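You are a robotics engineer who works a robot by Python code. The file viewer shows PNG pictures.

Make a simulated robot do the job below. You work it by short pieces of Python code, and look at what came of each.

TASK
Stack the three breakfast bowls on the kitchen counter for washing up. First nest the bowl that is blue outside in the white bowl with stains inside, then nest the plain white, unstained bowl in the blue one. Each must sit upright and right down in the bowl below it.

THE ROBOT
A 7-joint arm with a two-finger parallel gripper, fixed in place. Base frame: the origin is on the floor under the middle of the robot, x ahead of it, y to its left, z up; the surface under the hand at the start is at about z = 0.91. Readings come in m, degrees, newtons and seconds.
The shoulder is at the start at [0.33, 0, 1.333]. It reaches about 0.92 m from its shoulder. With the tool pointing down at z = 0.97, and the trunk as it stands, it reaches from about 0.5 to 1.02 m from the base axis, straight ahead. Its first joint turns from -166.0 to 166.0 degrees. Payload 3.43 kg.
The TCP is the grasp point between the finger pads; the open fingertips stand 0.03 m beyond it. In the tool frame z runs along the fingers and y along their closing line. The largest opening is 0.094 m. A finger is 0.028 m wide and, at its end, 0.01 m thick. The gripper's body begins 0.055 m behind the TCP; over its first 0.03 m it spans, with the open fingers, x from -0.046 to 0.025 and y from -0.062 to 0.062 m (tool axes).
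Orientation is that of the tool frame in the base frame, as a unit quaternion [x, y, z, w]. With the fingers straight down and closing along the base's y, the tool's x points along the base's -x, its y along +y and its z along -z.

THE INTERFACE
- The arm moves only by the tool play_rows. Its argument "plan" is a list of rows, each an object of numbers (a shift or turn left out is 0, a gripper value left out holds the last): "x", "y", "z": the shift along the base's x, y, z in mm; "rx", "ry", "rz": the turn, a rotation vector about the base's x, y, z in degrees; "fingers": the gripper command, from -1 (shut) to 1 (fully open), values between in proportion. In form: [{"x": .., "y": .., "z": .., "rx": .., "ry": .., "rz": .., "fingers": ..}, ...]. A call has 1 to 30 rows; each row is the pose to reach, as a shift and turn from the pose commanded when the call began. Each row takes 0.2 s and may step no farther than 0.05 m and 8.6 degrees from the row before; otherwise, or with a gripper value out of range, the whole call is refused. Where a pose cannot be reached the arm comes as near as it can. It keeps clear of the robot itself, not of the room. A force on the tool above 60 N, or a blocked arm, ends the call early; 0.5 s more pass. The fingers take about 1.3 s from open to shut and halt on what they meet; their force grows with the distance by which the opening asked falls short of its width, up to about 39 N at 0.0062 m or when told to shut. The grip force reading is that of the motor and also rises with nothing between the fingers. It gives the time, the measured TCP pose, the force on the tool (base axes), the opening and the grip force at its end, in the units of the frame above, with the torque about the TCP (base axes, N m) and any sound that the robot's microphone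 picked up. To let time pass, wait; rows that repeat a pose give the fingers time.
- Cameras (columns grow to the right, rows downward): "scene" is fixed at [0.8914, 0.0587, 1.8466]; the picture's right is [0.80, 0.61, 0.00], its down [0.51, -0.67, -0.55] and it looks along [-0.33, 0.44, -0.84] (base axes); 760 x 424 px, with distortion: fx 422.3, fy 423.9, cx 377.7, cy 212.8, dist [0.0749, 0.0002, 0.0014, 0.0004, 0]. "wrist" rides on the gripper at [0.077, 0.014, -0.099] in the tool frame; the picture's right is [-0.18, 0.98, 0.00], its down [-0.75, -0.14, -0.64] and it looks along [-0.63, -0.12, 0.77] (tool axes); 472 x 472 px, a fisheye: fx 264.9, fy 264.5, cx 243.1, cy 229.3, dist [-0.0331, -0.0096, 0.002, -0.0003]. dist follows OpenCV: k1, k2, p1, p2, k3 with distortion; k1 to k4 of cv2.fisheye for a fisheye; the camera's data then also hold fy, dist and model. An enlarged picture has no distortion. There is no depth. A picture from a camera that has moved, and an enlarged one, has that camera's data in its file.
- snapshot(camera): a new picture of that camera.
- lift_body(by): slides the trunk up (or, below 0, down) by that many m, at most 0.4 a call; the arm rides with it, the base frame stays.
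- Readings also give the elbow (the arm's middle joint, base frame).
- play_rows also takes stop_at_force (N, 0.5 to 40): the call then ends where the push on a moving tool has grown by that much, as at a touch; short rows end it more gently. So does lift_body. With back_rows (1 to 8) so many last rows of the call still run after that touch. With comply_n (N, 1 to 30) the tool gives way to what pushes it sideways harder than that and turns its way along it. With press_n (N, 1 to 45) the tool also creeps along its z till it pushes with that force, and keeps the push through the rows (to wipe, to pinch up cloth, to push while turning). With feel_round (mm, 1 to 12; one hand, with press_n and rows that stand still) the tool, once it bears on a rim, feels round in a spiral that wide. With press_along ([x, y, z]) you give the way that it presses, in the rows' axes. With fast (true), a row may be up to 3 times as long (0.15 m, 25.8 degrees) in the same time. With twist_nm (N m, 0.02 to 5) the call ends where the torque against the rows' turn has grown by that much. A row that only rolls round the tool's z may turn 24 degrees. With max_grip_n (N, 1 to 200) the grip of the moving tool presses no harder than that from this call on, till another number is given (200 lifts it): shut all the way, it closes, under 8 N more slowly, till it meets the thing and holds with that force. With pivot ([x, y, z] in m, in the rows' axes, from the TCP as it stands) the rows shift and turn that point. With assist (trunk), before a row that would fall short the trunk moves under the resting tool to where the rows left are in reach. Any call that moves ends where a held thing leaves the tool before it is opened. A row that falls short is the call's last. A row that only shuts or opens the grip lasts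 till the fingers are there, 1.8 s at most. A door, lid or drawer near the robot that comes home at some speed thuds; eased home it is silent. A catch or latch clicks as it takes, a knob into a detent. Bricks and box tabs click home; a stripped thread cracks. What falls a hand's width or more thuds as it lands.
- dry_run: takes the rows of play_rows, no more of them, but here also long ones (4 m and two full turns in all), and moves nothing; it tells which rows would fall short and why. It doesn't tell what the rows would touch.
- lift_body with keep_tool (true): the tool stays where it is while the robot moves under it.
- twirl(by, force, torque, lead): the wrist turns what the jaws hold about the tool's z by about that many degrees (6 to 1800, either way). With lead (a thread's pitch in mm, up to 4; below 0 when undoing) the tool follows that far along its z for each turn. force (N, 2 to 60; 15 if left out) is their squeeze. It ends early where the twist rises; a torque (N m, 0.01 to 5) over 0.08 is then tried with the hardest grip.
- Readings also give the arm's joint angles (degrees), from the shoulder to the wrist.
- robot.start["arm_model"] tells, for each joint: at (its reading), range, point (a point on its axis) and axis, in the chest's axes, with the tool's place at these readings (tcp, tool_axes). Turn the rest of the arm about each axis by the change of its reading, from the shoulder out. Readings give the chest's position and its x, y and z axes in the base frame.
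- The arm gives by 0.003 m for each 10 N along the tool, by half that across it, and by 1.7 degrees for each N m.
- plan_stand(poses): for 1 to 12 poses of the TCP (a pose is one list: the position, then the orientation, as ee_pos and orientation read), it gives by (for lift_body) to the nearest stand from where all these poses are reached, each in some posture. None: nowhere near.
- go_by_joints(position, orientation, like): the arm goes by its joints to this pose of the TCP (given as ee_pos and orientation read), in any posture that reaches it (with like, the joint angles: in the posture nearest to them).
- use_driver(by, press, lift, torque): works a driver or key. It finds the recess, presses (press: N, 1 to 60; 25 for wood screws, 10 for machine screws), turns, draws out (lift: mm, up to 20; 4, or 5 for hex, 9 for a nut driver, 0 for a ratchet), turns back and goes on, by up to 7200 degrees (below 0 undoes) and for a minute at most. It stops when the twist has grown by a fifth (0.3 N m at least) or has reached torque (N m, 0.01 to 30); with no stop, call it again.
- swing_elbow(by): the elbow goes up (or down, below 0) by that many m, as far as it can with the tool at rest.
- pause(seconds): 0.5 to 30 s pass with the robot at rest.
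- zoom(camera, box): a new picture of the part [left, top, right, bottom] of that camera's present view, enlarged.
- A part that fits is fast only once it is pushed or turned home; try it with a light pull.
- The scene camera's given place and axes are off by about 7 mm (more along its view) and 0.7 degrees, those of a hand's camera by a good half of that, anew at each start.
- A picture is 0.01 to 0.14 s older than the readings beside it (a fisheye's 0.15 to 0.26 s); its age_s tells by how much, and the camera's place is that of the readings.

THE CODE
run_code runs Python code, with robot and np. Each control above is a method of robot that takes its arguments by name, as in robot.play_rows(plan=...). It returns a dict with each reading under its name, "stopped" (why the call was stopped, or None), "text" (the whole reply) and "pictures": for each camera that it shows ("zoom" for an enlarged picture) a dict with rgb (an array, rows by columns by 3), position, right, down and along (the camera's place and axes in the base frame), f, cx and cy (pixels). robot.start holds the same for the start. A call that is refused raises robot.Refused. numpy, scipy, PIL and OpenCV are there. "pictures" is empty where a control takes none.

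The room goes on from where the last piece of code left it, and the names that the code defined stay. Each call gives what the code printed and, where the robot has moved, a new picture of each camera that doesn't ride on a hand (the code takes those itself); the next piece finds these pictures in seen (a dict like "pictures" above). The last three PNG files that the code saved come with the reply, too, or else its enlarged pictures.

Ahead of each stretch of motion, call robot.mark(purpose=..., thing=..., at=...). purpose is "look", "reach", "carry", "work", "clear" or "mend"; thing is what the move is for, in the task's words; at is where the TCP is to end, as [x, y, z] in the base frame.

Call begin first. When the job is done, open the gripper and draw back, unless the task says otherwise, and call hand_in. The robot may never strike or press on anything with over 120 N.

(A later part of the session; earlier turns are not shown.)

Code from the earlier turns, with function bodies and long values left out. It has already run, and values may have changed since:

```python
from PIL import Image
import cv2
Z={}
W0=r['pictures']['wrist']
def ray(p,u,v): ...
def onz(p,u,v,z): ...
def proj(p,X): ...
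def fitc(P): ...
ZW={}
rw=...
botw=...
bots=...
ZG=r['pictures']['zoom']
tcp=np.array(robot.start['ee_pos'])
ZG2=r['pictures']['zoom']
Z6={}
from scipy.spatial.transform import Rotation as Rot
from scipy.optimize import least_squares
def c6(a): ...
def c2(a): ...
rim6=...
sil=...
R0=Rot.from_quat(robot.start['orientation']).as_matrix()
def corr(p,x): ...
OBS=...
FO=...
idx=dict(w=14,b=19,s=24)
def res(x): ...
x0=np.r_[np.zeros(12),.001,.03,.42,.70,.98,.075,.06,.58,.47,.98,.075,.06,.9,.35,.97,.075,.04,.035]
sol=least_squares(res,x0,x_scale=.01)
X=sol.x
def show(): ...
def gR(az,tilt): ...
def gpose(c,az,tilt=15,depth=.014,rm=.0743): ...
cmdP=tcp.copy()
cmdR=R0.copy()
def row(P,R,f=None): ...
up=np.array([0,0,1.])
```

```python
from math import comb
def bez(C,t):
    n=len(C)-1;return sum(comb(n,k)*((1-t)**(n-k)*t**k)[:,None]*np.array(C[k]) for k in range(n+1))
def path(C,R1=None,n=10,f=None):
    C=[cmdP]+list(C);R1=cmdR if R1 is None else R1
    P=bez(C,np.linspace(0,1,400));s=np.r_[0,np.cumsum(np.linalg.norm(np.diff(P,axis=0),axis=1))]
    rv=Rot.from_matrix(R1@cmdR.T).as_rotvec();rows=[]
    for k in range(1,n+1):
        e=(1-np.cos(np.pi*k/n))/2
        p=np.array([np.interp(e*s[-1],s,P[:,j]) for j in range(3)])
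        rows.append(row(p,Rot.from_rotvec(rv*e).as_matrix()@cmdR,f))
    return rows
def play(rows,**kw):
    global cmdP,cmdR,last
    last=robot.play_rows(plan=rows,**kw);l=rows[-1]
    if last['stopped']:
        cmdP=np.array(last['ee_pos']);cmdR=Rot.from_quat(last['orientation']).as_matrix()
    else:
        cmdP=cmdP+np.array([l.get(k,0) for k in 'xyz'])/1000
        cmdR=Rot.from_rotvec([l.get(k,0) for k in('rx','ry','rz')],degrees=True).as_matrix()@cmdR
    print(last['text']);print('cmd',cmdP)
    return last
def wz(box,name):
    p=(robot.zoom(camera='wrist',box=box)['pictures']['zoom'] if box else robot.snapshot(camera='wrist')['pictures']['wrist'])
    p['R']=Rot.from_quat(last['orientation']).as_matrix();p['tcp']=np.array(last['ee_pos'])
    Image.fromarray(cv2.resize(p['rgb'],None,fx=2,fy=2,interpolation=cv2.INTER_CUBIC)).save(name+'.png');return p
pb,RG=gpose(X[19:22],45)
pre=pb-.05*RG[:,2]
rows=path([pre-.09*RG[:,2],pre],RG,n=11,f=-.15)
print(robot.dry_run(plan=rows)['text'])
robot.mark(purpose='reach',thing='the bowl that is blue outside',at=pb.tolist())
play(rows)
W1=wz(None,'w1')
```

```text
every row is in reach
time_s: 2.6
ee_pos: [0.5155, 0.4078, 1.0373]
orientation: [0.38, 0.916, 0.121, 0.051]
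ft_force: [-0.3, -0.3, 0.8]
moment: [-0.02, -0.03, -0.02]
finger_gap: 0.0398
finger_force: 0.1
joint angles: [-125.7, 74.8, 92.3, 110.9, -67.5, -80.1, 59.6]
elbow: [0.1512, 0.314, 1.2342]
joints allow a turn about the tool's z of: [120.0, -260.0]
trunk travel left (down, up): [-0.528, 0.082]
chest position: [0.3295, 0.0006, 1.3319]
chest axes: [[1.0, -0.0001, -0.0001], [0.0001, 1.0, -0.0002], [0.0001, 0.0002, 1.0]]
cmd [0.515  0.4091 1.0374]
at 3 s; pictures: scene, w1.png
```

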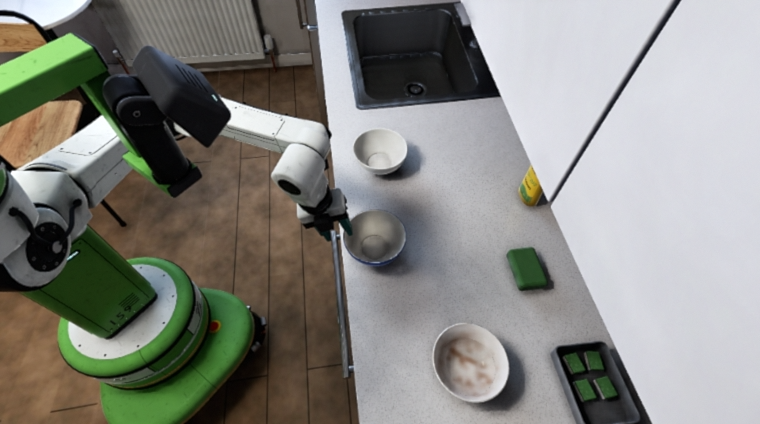

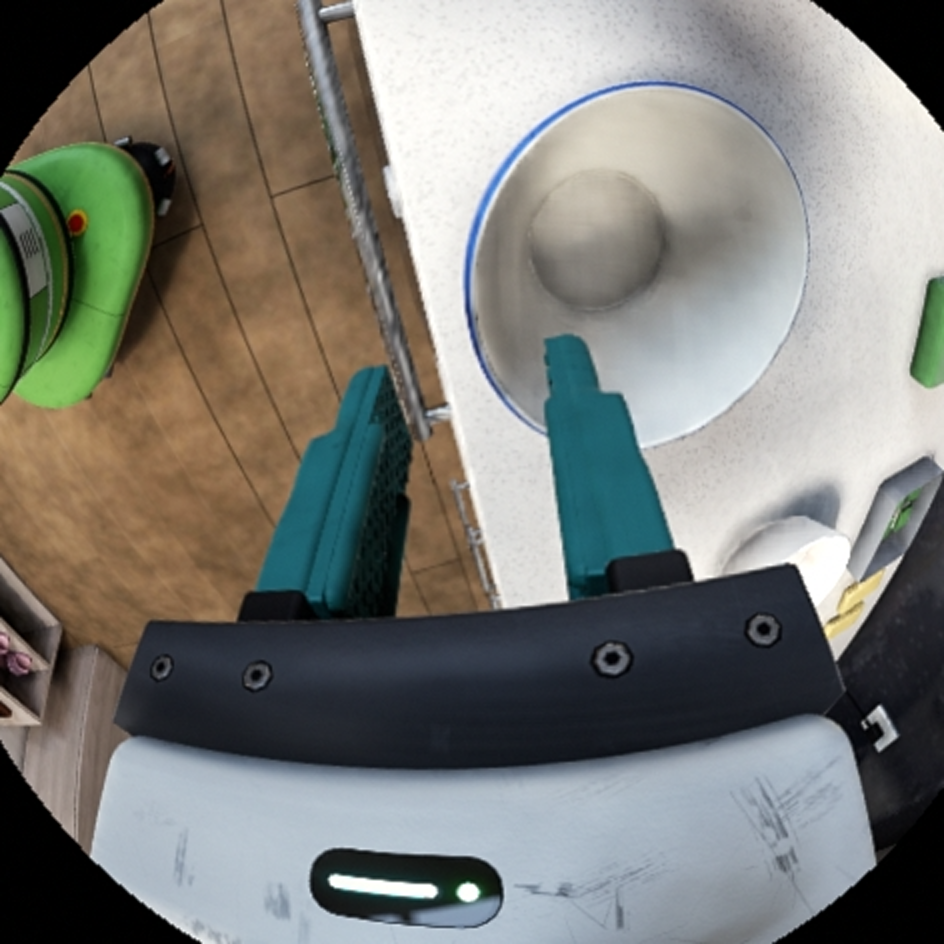

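```python
W1b=wz([225,35,415,230],'a')
W1s=wz([350,240,440,330],'b')
r=robot.zoom(camera='scene',box=[300,190,370,260]);ZG3=r['pictures']['zoom']
Image.fromarray(cv2.resize(ZG3['rgb'],None,fx=2,fy=2,interpolation=cv2.INTER_CUBIC)).save('c.png')
```

```text
at 3 s; pictures: a.png, b.png, c.png
```

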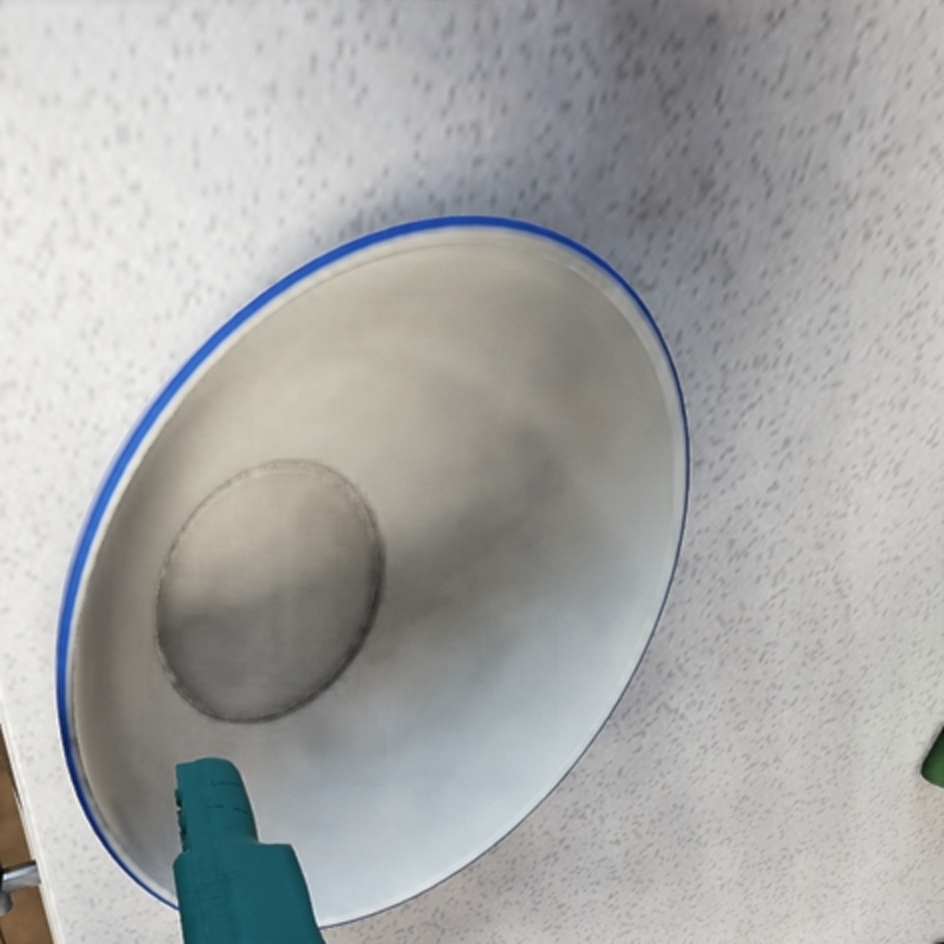

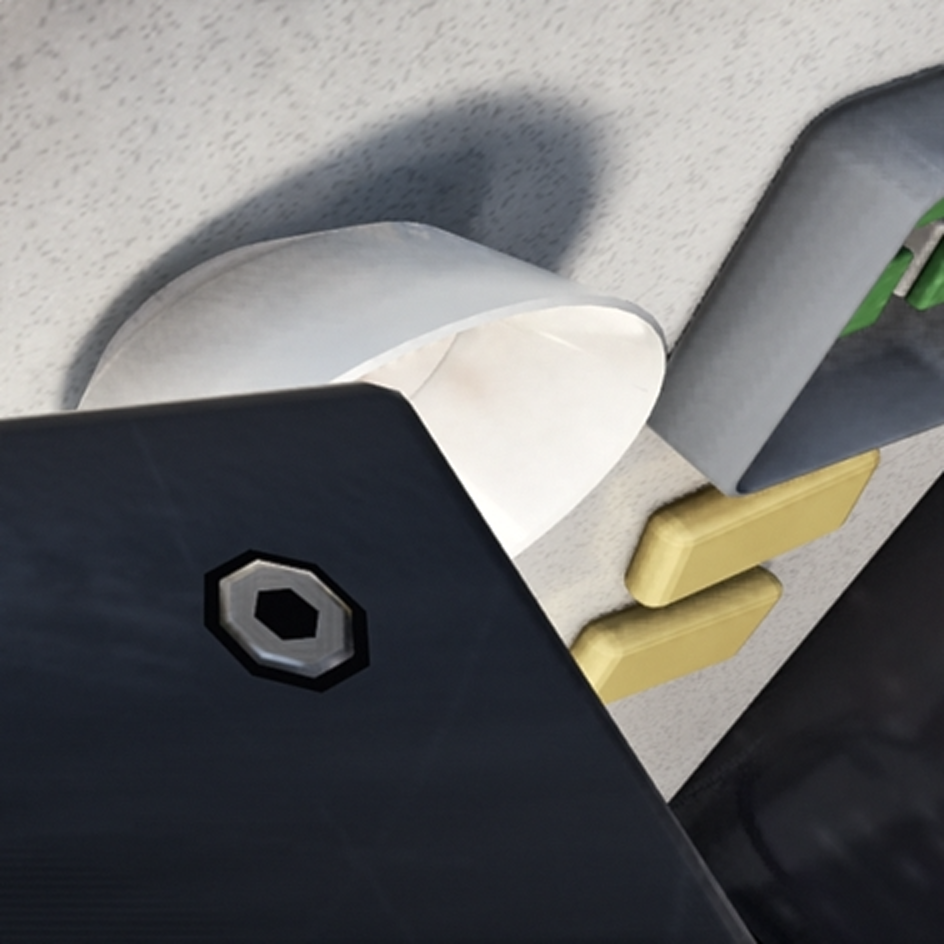

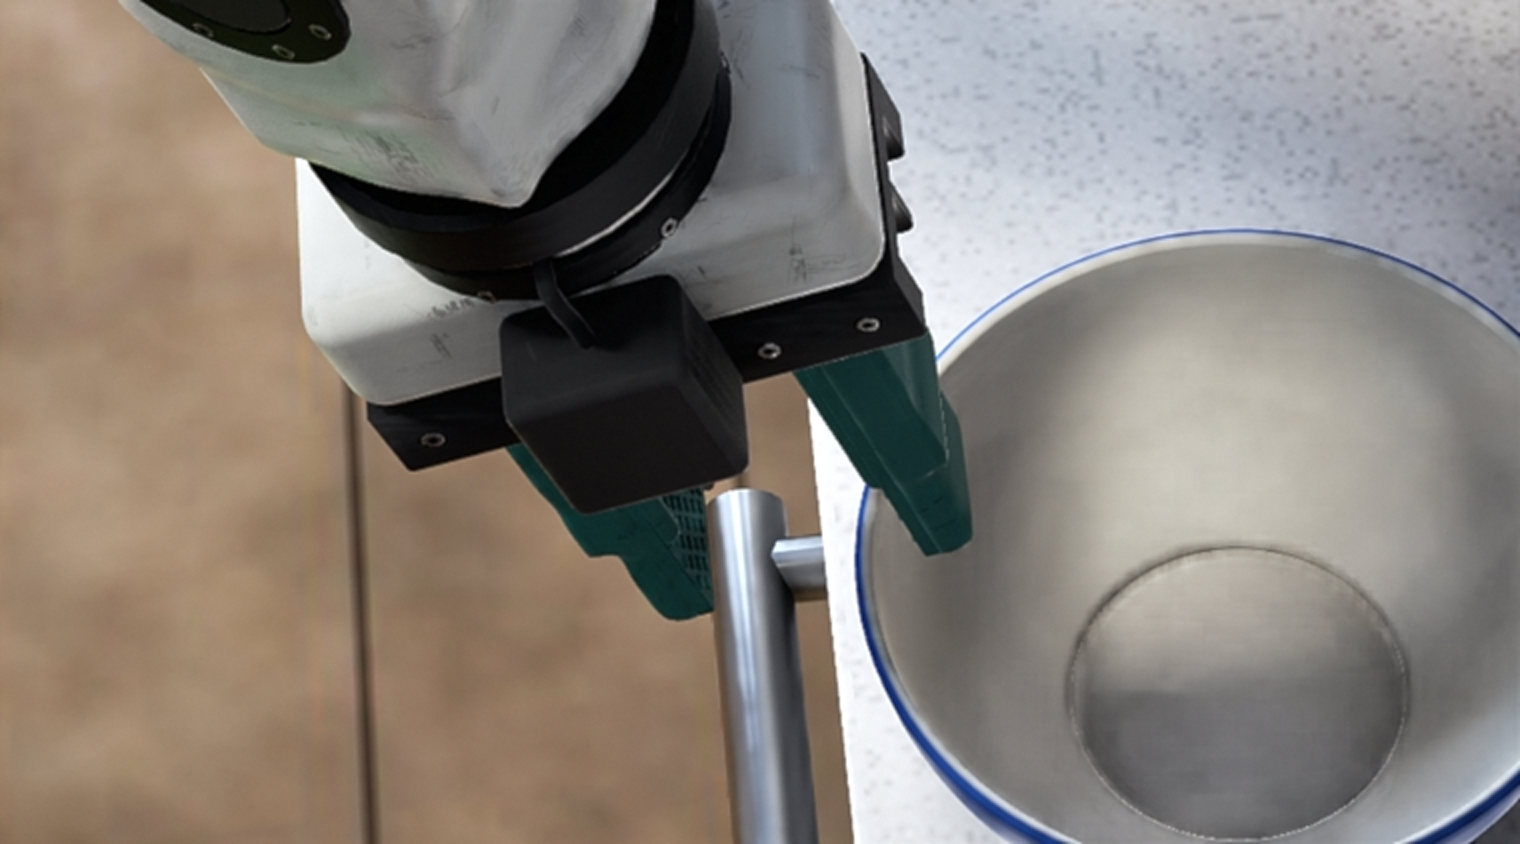

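```python
OBS+=[(W1b,c2([(57,680),(72,570),(120,455),(200,347),(300,268),(390,228),(470,216),(560,235),(635,292),(678,375),(690,460),(672,590),(610,720),(520,825),(400,905),(160,900),(100,840),(68,765)]),'b','rim'),
(W1b,c2([(157,610),(178,535),(230,478),(295,460),(355,487),(383,560),(365,630),(315,695),(245,722),(180,690)]),'b','bot'),
(W1s,c2([(340,376),(400,344),(470,315),(550,298),(610,303),(650,323),(666,365),(655,410),(610,470),(560,518),(520,552)]),'s','rim')]
FO+=[(ZG3,W1['tcp'],W1['R'],.0398,[(-1,-1,713,612),(-1,1,927,556)]),(W1,W1['tcp'],W1['R'],.0398,[(1,-1,388,365),(-1,-1,413,440),(1,1,545,339)]),(W1b,W1['tcp'],W1['R'],.0398,[(1,1,176,764)])]
sol=least_squares(res,X,x_scale=.01);X=sol.x;show()
b=X[24:29];q=corr(W1s,X)
a=c2([(80,405),(110,345),(160,290),(230,250),(300,235),(400,221),(430,224),(500,252),(570,278),(620,297)])
print([(d,float(round(1000*np.min(np.linalg.norm(onz(q,a[:,0],a[:,1],b[2]-d/1000)[:,:2]-b[:2],axis=1)),1))) for d in range(0,75,5)])
print(gpose(X[19:22],45)[0],pb)
```

```text
cost 34.843298491755576 scene [-0.0033  0.0036 -0.0081] [ 0.7156  0.098  -0.3291] wrist [-0.0016  0.0042  0.0032] [ 0.3245  0.3545 -0.4719] [0.0014 0.0295] 0.034569073012579055
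w [0.4204 0.7043 0.9742 0.0756 0.0585] [0.0009 0.0007 0.0014 0.0002 0.0008]
b [0.5771 0.4736 0.9766 0.0753 0.0585] [0.0006 0.0005 0.001  0.0002 0.0006]
s [0.8991 0.3627 0.9686 0.0745 0.04  ] [0.0013 0.0012 0.0011 0.0003 0.1   ]
[(0, 74.6), (5, 72.7), (10, 70.8), (15, 69.0), (20, 68.4), (25, 64.9), (30, 63.4), (35, 63.4), (40, 59.7), (45, 55.3), (50, 47.9), (55, 41.5), (60, 35.9), (65, 27.0), (70, 17.7)]
[0.5216 0.4182 0.992 ] [0.5241 0.4182 0.9891]
at 3 s; pictures: none, as the robot has not moved
```

```python
cb=np.array([.5774,.4738,.976])
pb,_=gpose(cb,45)
off=cmdP-np.array(last['ee_pos'])
rows=path([pb+off],n=5)
rows[-1]['fingers']=-.45;rows[-2]['fingers']=-.45
rows.append(row(pb+off,cmdR,-1))
play(rows)
W2=wz(None,'a')
r=robot.zoom(camera='scene',box=[325,195,415,280]);ZG4=r['pictures']['zoom']
Image.fromarray(ZG4['rgb']).save('c.png')
```

```text
time_s: 4.7
ee_pos: [0.5213, 0.4195, 0.9924]
orientation: [0.38, 0.915, 0.125, 0.053]
ft_force: [2.0, 0.2, 3.6]
moment: [0.33, -0.35, -0.03]
finger_gap: 0.0043
finger_force: 39.0
joint angles: [-125.1, 71.1, 95.5, 106.7, -63.2, -76.3, 61.8]
elbow: [0.1587, 0.3084, 1.2118]
joints allow a turn about the tool's z of: [120.0, -270.0]
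trunk travel left (down, up): [-0.528, 0.082]
chest position: [0.3295, 0.0006, 1.332]
chest axes: [[1.0, 0.0, 0.0], [0.0, 1.0, -0.0001], [0.0, 0.0001, 1.0]]
cmd [0.5214 0.4196 0.9915]
at 5 s; pictures: scene, a.png, c.png
```

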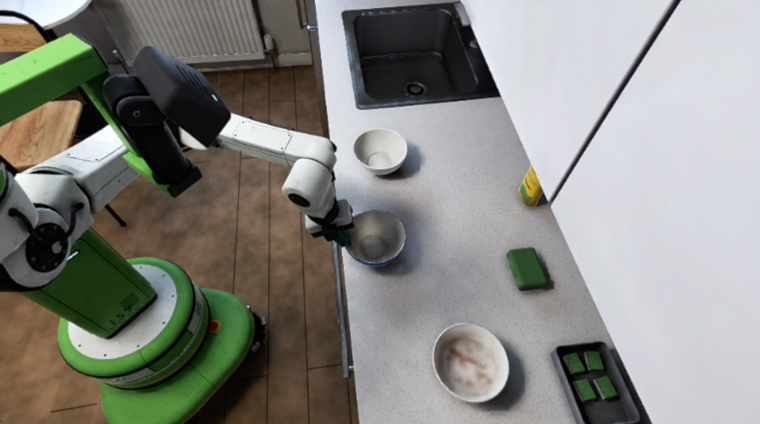

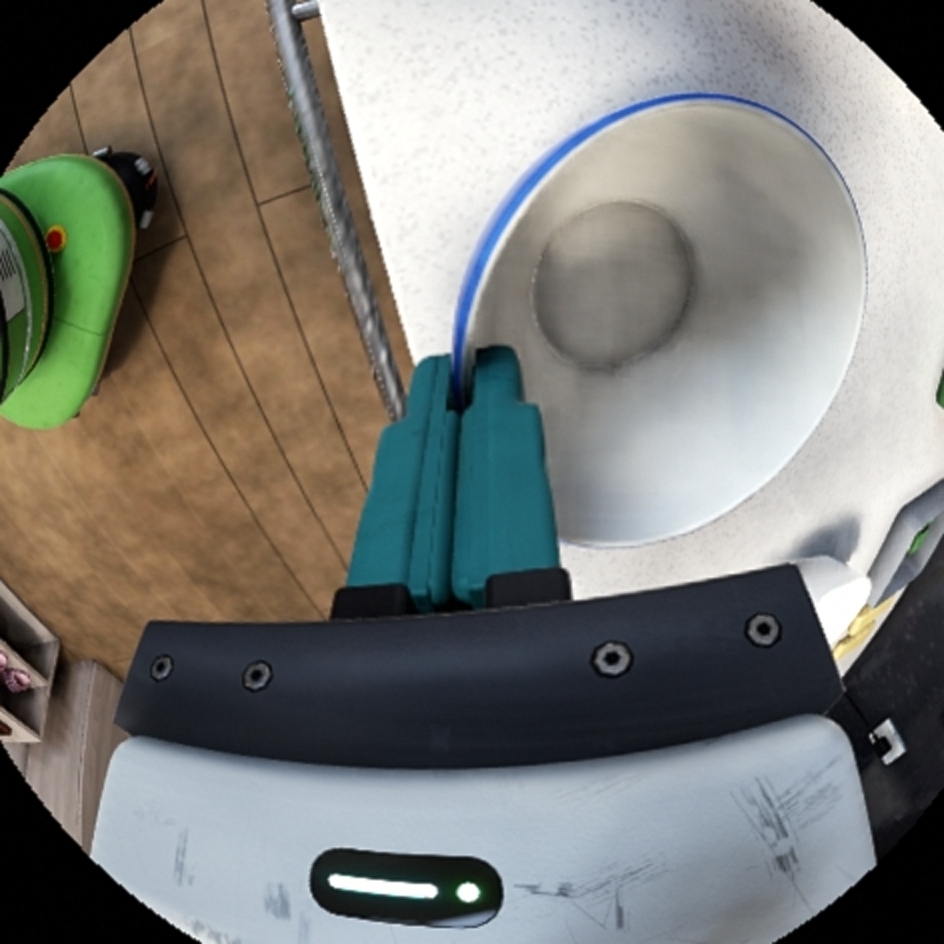

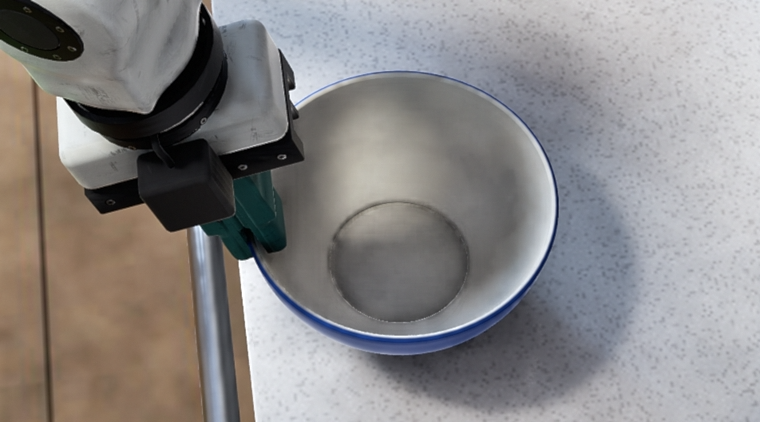

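```python
cs=X[24:27].copy()
ps,R2=gpose(cs+[0,0,.017],45,18)
hov=ps+.07*up
robot.mark(purpose='carry',thing='the bowl that is blue outside',at=ps.tolist())
rows=path([cmdP+.13*up,hov+[-.12,.04,.05],hov],R2,n=18)
print(robot.dry_run(plan=rows)['text'])
play(rows)
W3=wz(None,'a')
W3z=wz([220,40,440,280],'b')
r=robot.zoom(camera='scene',box=[425,310,530,420]);ZG5=r['pictures']['zoom']
Image.fromarray(cv2.resize(ZG5['rgb'],None,fx=2,fy=2,interpolation=cv2.INTER_CUBIC)).save('c.png')
```

```text
every row is in reach
time_s: 8.7
ee_pos: [0.8429, 0.3052, 1.0701]
orientation: [0.379, 0.912, 0.144, 0.061]
ft_force: [-1.1, -0.6, -3.4]
moment: [-0.2, 0.17, 0.0]
finger_gap: 0.0041
finger_force: 39.0
joint angles: [-72.4, 78.8, 84.0, 82.2, -63.7, -83.6, 36.0]
elbow: [0.4765, 0.3368, 1.2644]
joints allow a turn about the tool's z of: [40.0, -250.0]
trunk travel left (down, up): [-0.528, 0.082]
chest position: [0.3298, 0.0007, 1.332]
chest axes: [[1.0, 0.0, -0.0003], [0.0, 1.0, -0.0002], [0.0003, 0.0002, 1.0]]
cmd [0.8431 0.3066 1.0708]
at 9 s; pictures: scene, a.png, b.png, c.png
```

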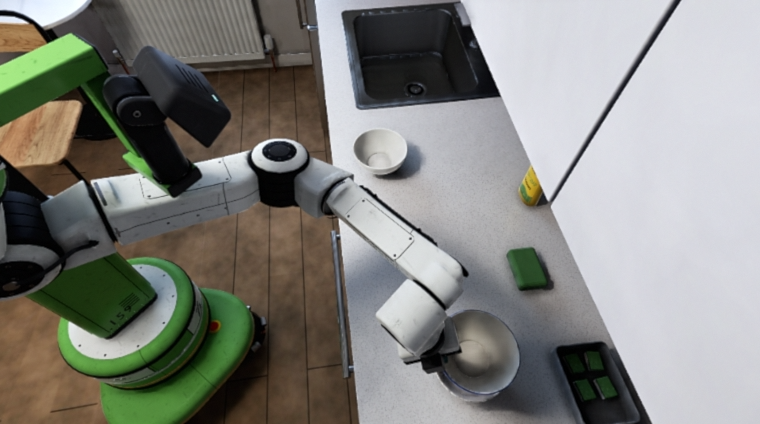

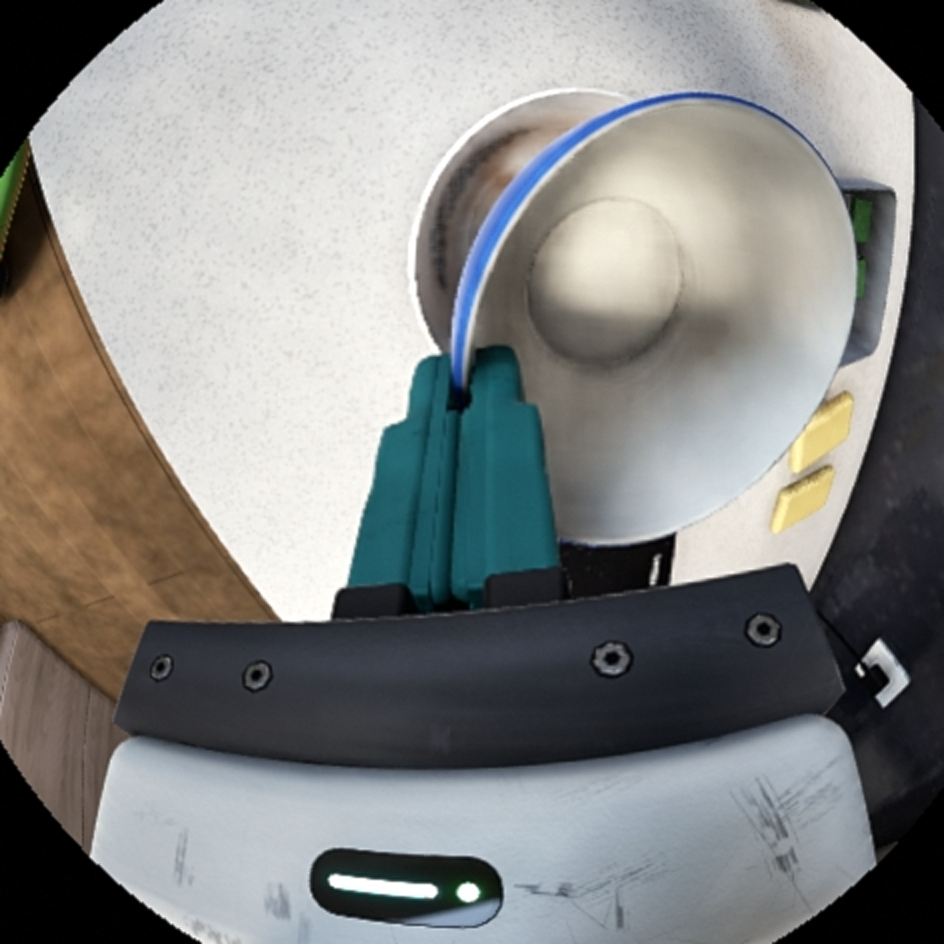

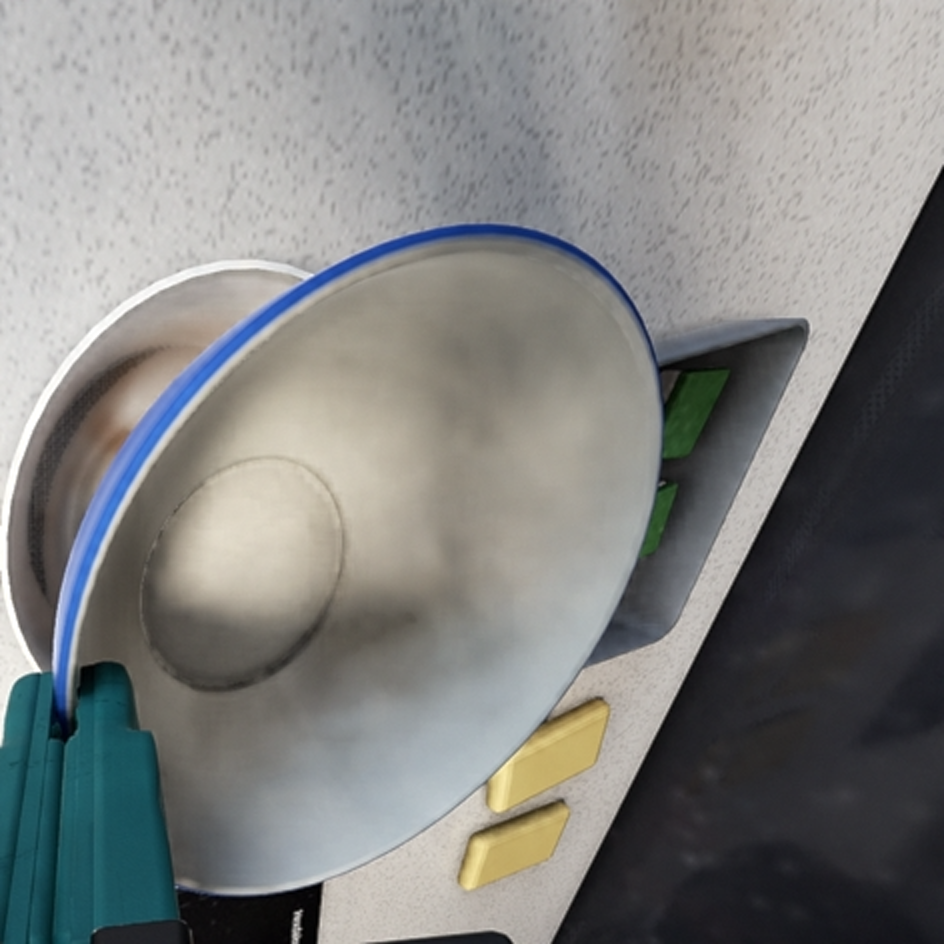

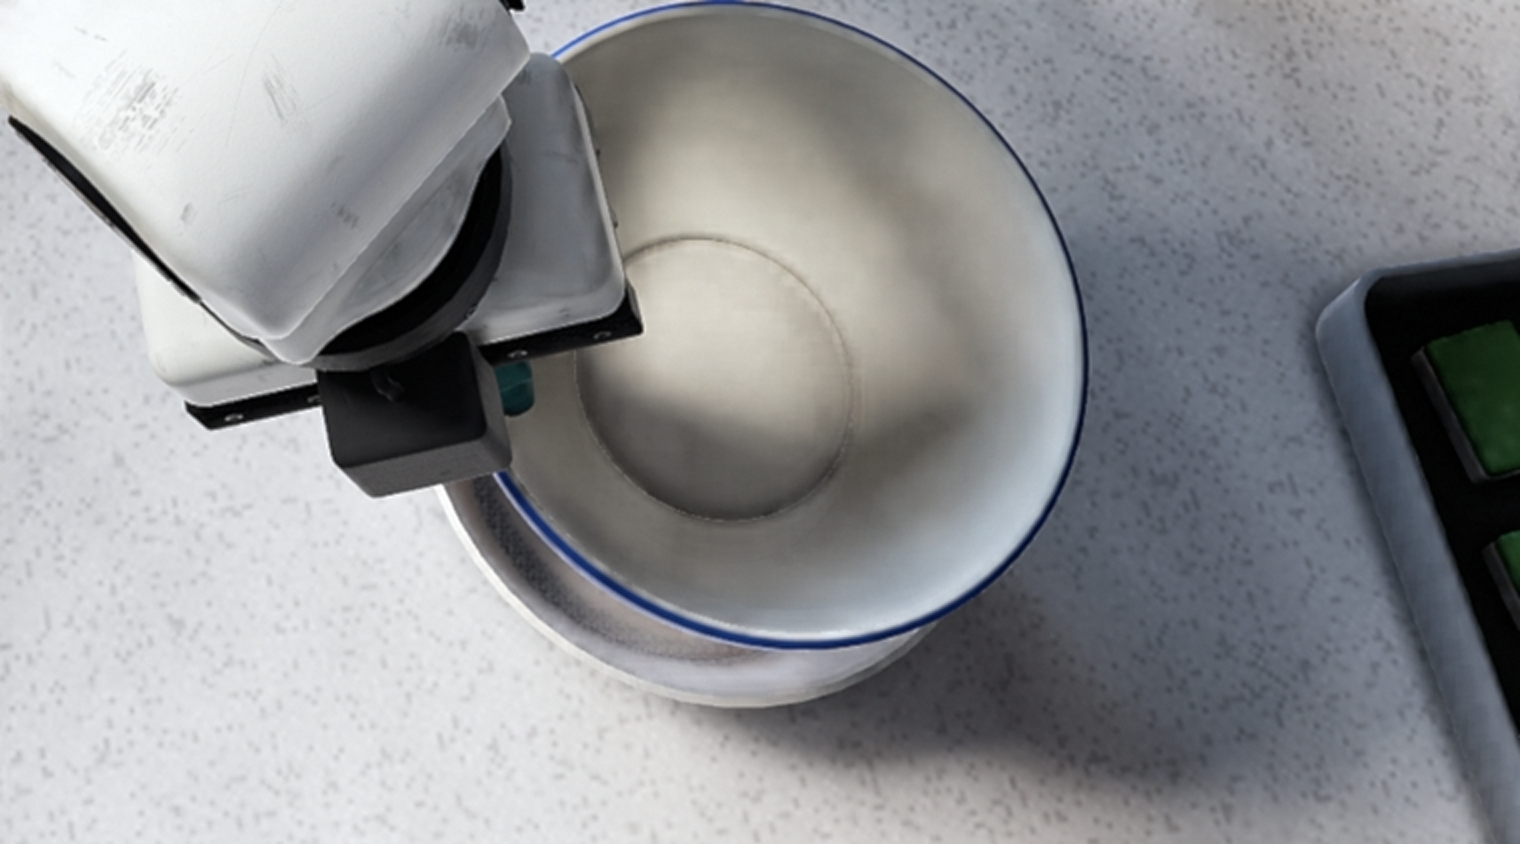

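```python
OBS+=[(W3z,c2([(38,668),(12,620),(1,550),(12,465),(45,390),(100,322),(160,280),(230,260),(280,263),(310,273)]),'s','rim')]
sol=least_squares(res,X,x_scale=.01);X=sol.x;show()
def fitbowl(obs,c0,r=None):
    r=X[22] if r is None else r
    def rs(y):
        n=np.array([y[3],y[4],1.]);n/=np.linalg.norm(n);o=[]
        for p,a,k in obs:
            q=corr(p,X);c=y[:3]-(0 if k=='rim' else X[23])*n;rr=r if k=='rim' else X[29]
            d=ray(q,a[:,0],a[:,1]);t=((c-q['position'])@n)/(d@n);P=q['position']+d*t[:,None]
            o.append(np.linalg.norm(P-c,axis=1)-rr)
        return np.concatenate(o)*1000
    s=least_squares(rs,np.r_[c0,0,0],x_scale=.01);y=s.x
    print('c',y[:3],'lean deg',np.degrees(y[3:]),'rms',np.sqrt(np.mean(s.fun**2)))
    n=np.array([y[3],y[4],1.]);return y[:3],n/np.linalg.norm(n)
ow=[(W3z,c2([(75,580),(112,485),(170,400),(240,327),(320,272),(400,237),(480,224),(560,239),(620,283),(654,350),(664,430),(648,540),(600,645),(540,730),(470,802),(380,860),(260,894),(190,892)]),'rim'),
(W3z,c2([(142,600),(160,535),(210,477),(275,457),(322,480),(343,535),(330,600),(285,662),(220,689),(165,667)]),'bot')]
os_=[(ZG5,c2([(560,50),(630,14),(720,0),(830,17),(930,70),(1020,160),(1072,260),(1089,360),(1070,475),(1010,567),(920,627),(810,650),(700,635),(600,585),(510,497)]),'rim'),
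(ZG5,c2([(630,255),(700,237),(780,262),(835,325),(852,395),(825,475),(735,520),(650,495),(595,430),(578,370)]),'bot')]
c0=cs+[0,0,.087]
fitbowl(ow,c0);fitbowl(os_,c0);ch,nh=fitbowl(ow+os_,c0)
a=OBS[-1][1];print(fitc(onz(corr(W3z,X),a[:,0],a[:,1],X[26])))
a=rim6['s'];print(fitc(onz(corr(Z6['s'],X),a[:,0],a[:,1],X[26])))
```

```text
cost 38.93172894120254 scene [-0.0013  0.0072 -0.0091] [ 0.6572  0.1334 -0.0216] wrist [-0.0016  0.0039  0.0034] [ 0.4092  0.4481 -0.8049] [0.0013 0.0297] 0.034555798555465964
w [0.4188 0.7042 0.9735 0.0755 0.0585] [0.0006 0.0007 0.0014 0.0002 0.0008]
b [0.5767 0.4743 0.9761 0.0753 0.0585] [0.0005 0.0004 0.0009 0.0002 0.0006]
s [0.8991 0.3654 0.968  0.0744 0.04  ] [0.0007 0.0006 0.0011 0.0003 0.1   ]
c [0.8974 0.3601 1.0581] lean deg [-0.1282 -0.0583] rms 0.46775793999377097
c [0.8999 0.3603 1.0526] lean deg [ 0.5238 -0.503 ] rms 0.34448667021196955
c [0.8984 0.3592 1.0567] lean deg [-0.7266 -0.6845] rms 0.9091654952962586
(array([0.9004, 0.3658]), np.float64(0.07543751862143014), np.float64(0.0001815409327051606))
(array([0.8992, 0.3655]), np.float64(0.07445490628991808), np.float64(0.0005144507831791066))
at 9 s; pictures: none, as the robot has not moved
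```

```python
t=cmdP+[.0015,.0055,-.058]
play(path([t+.03*up,t],n=5))
play([row(cmdP-.0015*k*up,cmdR) for k in range(1,15)],stop_at_force=3)
W4=wz(None,'a')
W4z=wz([180,110,300,230],'b')
r=robot.zoom(camera='scene',box=[425,310,530,420]);ZG6=r['pictures']['zoom']
Image.fromarray(cv2.resize(ZG6['rgb'],None,fx=2,fy=2,interpolation=cv2.INTER_CUBIC)).save('c.png')
```

```text
time_s: 10.6
ee_pos: [0.844, 0.3102, 1.012]
orientation: [0.379, 0.912, 0.144, 0.061]
ft_force: [0.0, -0.4, -2.5]
moment: [-0.18, 0.16, 0.0]
finger_gap: 0.0041
finger_force: 39.4
joint angles: [-72.2, 74.0, 86.4, 79.2, -59.5, -79.3, 37.4]
elbow: [0.4727, 0.3292, 1.2311]
joints allow a turn about the tool's z of: [90.0, -310.0]
trunk travel left (down, up): [-0.528, 0.082]
chest position: [0.3298, 0.0006, 1.332]
chest axes: [[1.0, 0.0, -0.0003], [0.0, 1.0, -0.0002], [0.0003, 0.0002, 1.0]]
cmd [0.8446 0.3121 1.0128]
time_s: 12.2
ee_pos: [0.8444, 0.3103, 1.0101]
orientation: [0.378, 0.912, 0.145, 0.062]
ft_force: [-0.2, -0.4, -0.5]
moment: [-0.08, 0.09, -0.03]
finger_gap: 0.0041
finger_force: 38.8
joint angles: [-72.2, 73.6, 86.5, 79.0, -59.0, -78.9, 37.5]
elbow: [0.4749, 0.3266, 1.2305]
joints allow a turn about the tool's z of: [100.0, -310.0]
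trunk travel left (down, up): [-0.528, 0.082]
chest position: [0.3297, 0.0006, 1.332]
chest axes: [[1.0, 0.0, -0.0002], [0.0, 1.0, -0.0001], [0.0002, 0.0001, 1.0]]
stopped in row 5: the force on the tool changed by as much as was asked; the commanded pose now lies on the row's line, as far along as the tool got
cmd [0.8444 0.3103 1.0101]
at 12 s; pictures: scene, a.png, b.png, c.png
```

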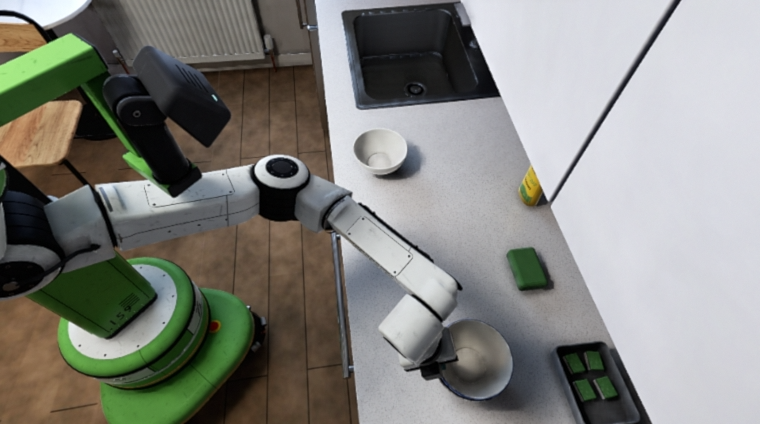

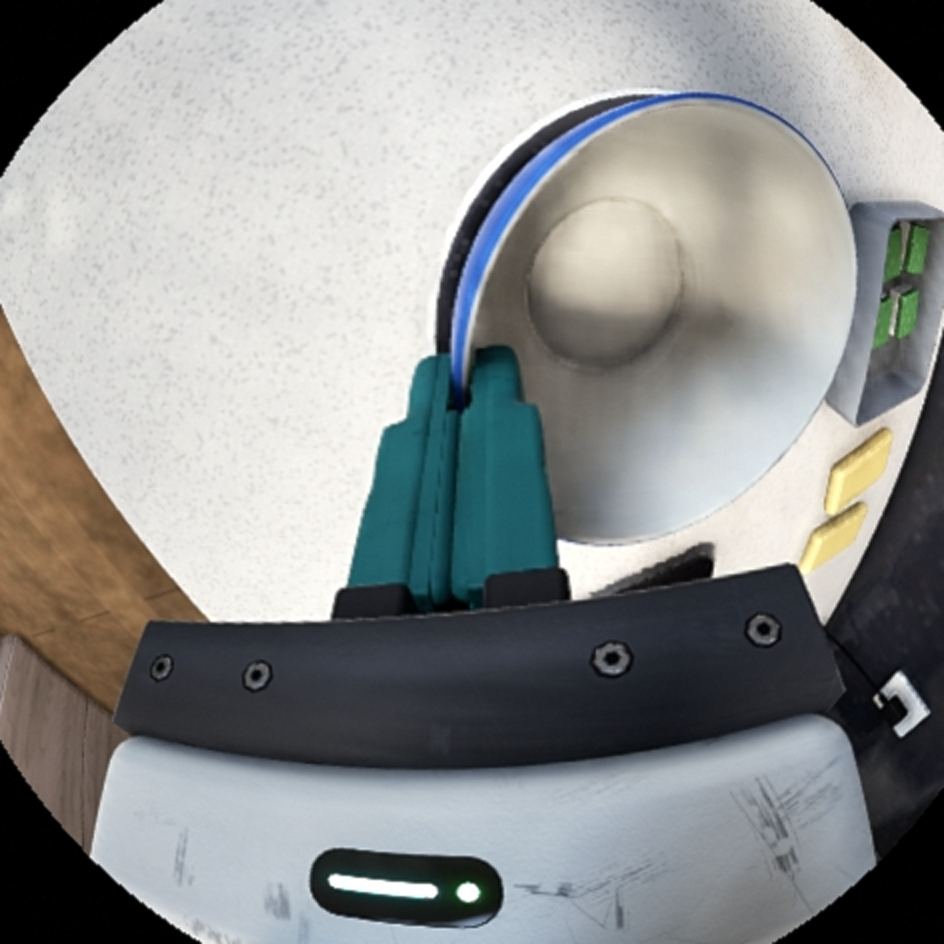

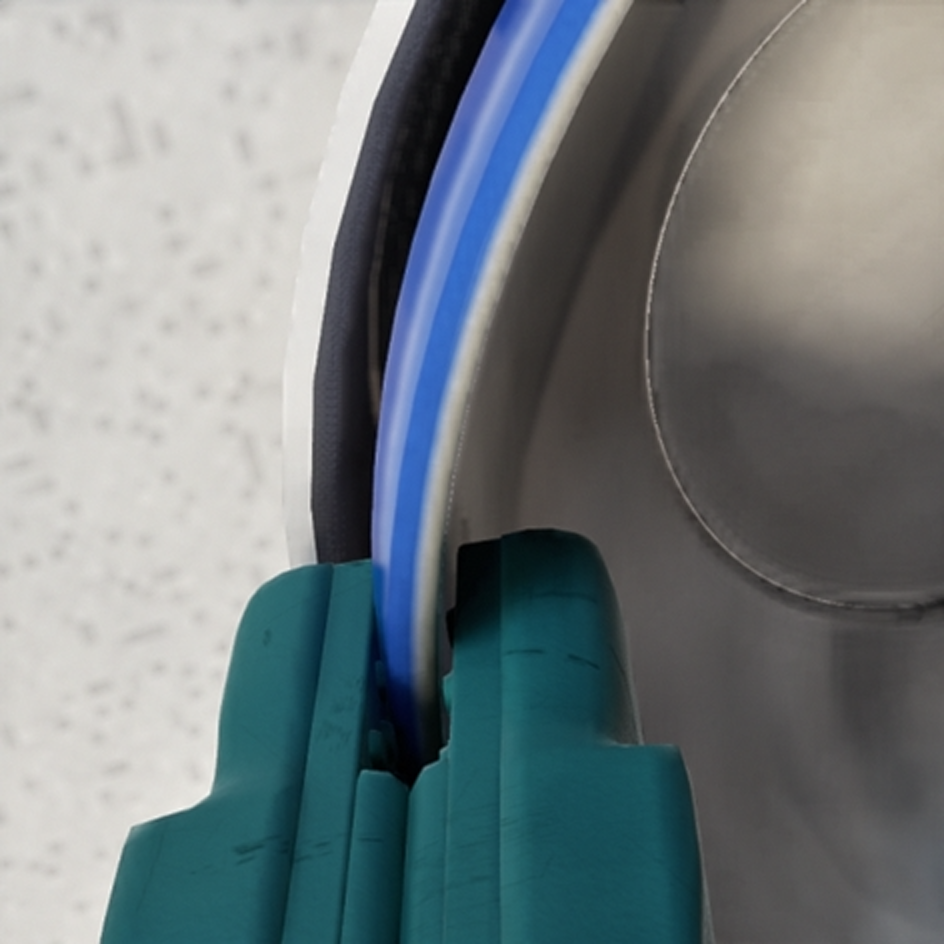

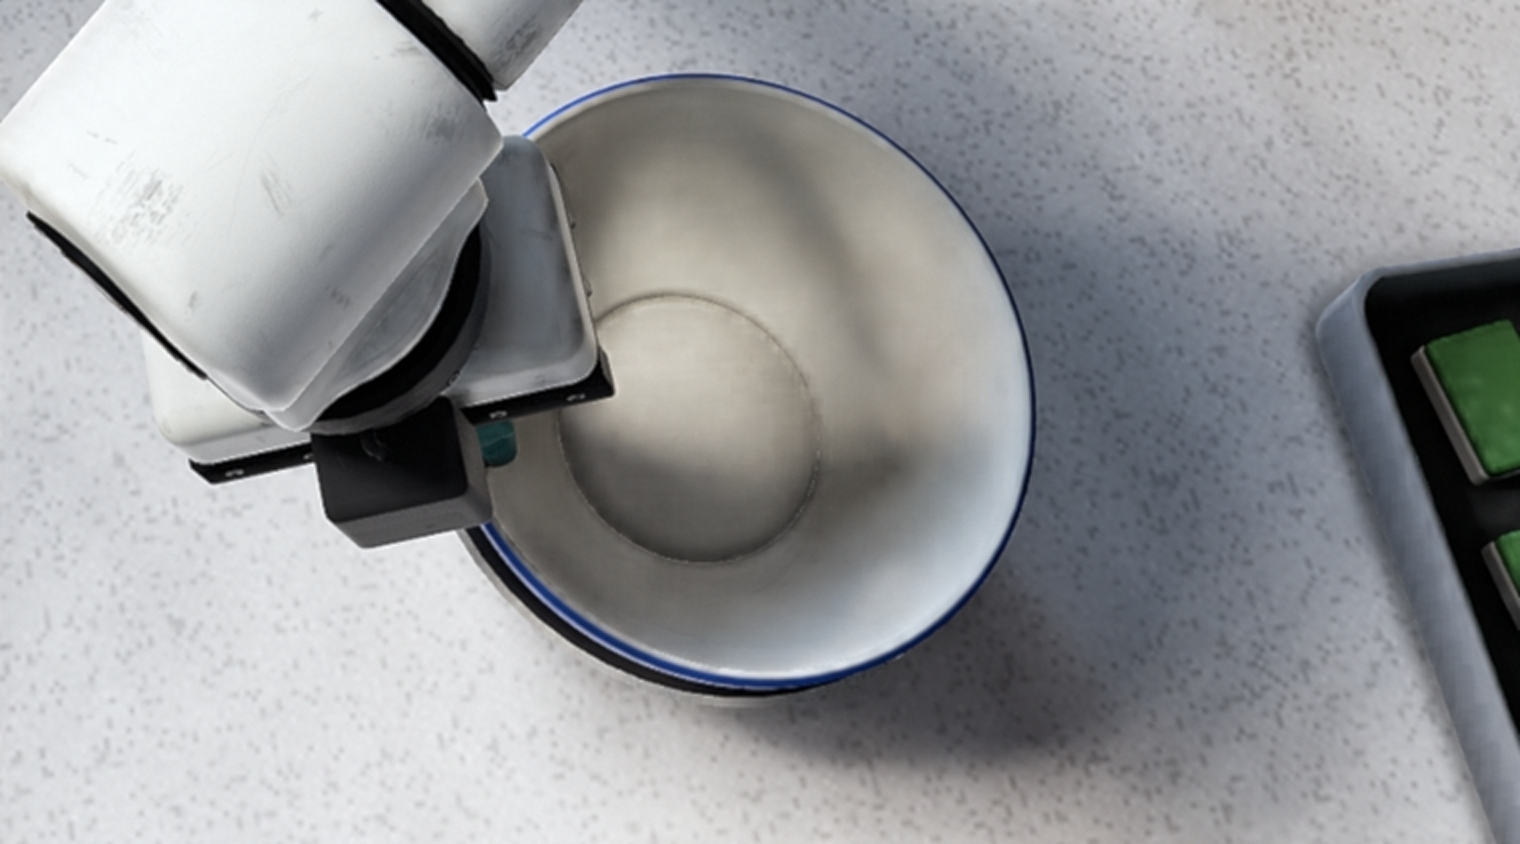

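```python
seatP=np.array(last['ee_pos']);seatR=Rot.from_quat(last['orientation']).as_matrix()
cmdP=np.array([.8446,.3121,1.0101]);cmdR=R2.copy()
robot.mark(purpose='clear',thing='the bowl that is blue outside',at=(cmdP-.05*R2[:,2]).tolist())
play([row(cmdP,cmdR,-.3)])
W5z=wz([220,40,440,280],'b')
cw=np.array([X[14],X[15],.9755])
pw,_=gpose(cw,45,18)
prew=pw-.05*R2[:,2]
rows=path([cmdP-.13*R2[:,2],cmdP-.13*R2[:,2],prew-.09*R2[:,2],prew],R2,n=23)
print(np.array([[r[k] for k in 'xyz'] for r in rows]).round())
print(robot.dry_run(plan=rows)['text'])
robot.mark(purpose='reach',thing='the plain white, unstained bowl',at=pw.tolist())
play(rows)
W6b=wz([225,35,415,230],'a')
r=robot.zoom(camera='scene',box=[425,310,530,420]);ZG7=r['pictures']['zoom']
Image.fromarray(cv2.resize(ZG7['rgb'],None,fx=2,fy=2,interpolation=cv2.INTER_CUBIC)).save('c.png')
```

```text
time_s: 13.2
ee_pos: [0.8446, 0.3104, 1.0097]
orientation: [0.378, 0.912, 0.145, 0.062]
ft_force: [0.0, -0.2, 0.4]
mean force: [-0.34, -0.21, -0.05]
moment: [-0.01, -0.03, -0.02]
finger_gap: 0.0333
finger_force: 0.0
joint angles: [-72.2, 73.5, 86.5, 78.9, -59.0, -78.8, 37.5]
elbow: [0.4749, 0.3266, 1.2305]
joints allow a turn about the tool's z of: [100.0, -310.0]
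trunk travel left (down, up): [-0.528, 0.082]
chest position: [0.3297, 0.0006, 1.3321]
chest axes: [[1.0, 0.0, -0.0002], [0.0, 1.0, -0.0001], [0.0002, 0.0001, 1.0]]
cmd [0.8446 0.3121 1.0101]
[[  -1.   -1.    3.]
 [  -3.   -3.   12.]
 [  -7.   -6.   27.]
 [ -13.   -9.   47.]
 [ -27.   -8.   69.]
 [ -51.    1.   88.]
 [ -81.   17.   98.]
 [-114.   38.  104.]
 [-150.   61.  107.]
 [-187.   86.  107.]
 [-225.  112.  106.]
 [-263.  139.  104.]
 [-300.  166.  101.]
 [-336.  192.   96.]
 [-370.  217.   91.]
 [-401.  241.   84.]
 [-429.  262.   77.]
 [-452.  282.   69.]
 [-471.  298.   60.]
 [-485.  311.   50.]
 [-492.  320.   40.]
 [-493.  324.   31.]
 [-493.  325.   28.]]
every row is in reach
time_s: 18.1
ee_pos: [0.353, 0.6366, 1.0369]
orientation: [0.378, 0.912, 0.144, 0.062]
ft_force: [-0.4, -0.4, -0.5]
moment: [0.01, 0.0, 0.01]
finger_gap: 0.0333
finger_force: 0.0
joint angles: [-127.5, 73.2, 80.5, 64.0, -77.3, -74.1, 111.0]
elbow: [0.1385, 0.3076, 1.2313]
joints allow a turn about the tool's z of: [60.0, -290.0]
trunk travel left (down, up): [-0.528, 0.082]
chest position: [0.3295, 0.0007, 1.3321]
chest axes: [[1.0, 0.0, -0.0001], [0.0, 1.0, -0.0002], [0.0001, 0.0002, 1.0]]
cmd [0.3518 0.6372 1.0383]
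at 18 s; pictures: scene, b.png, a.png, c.png
```

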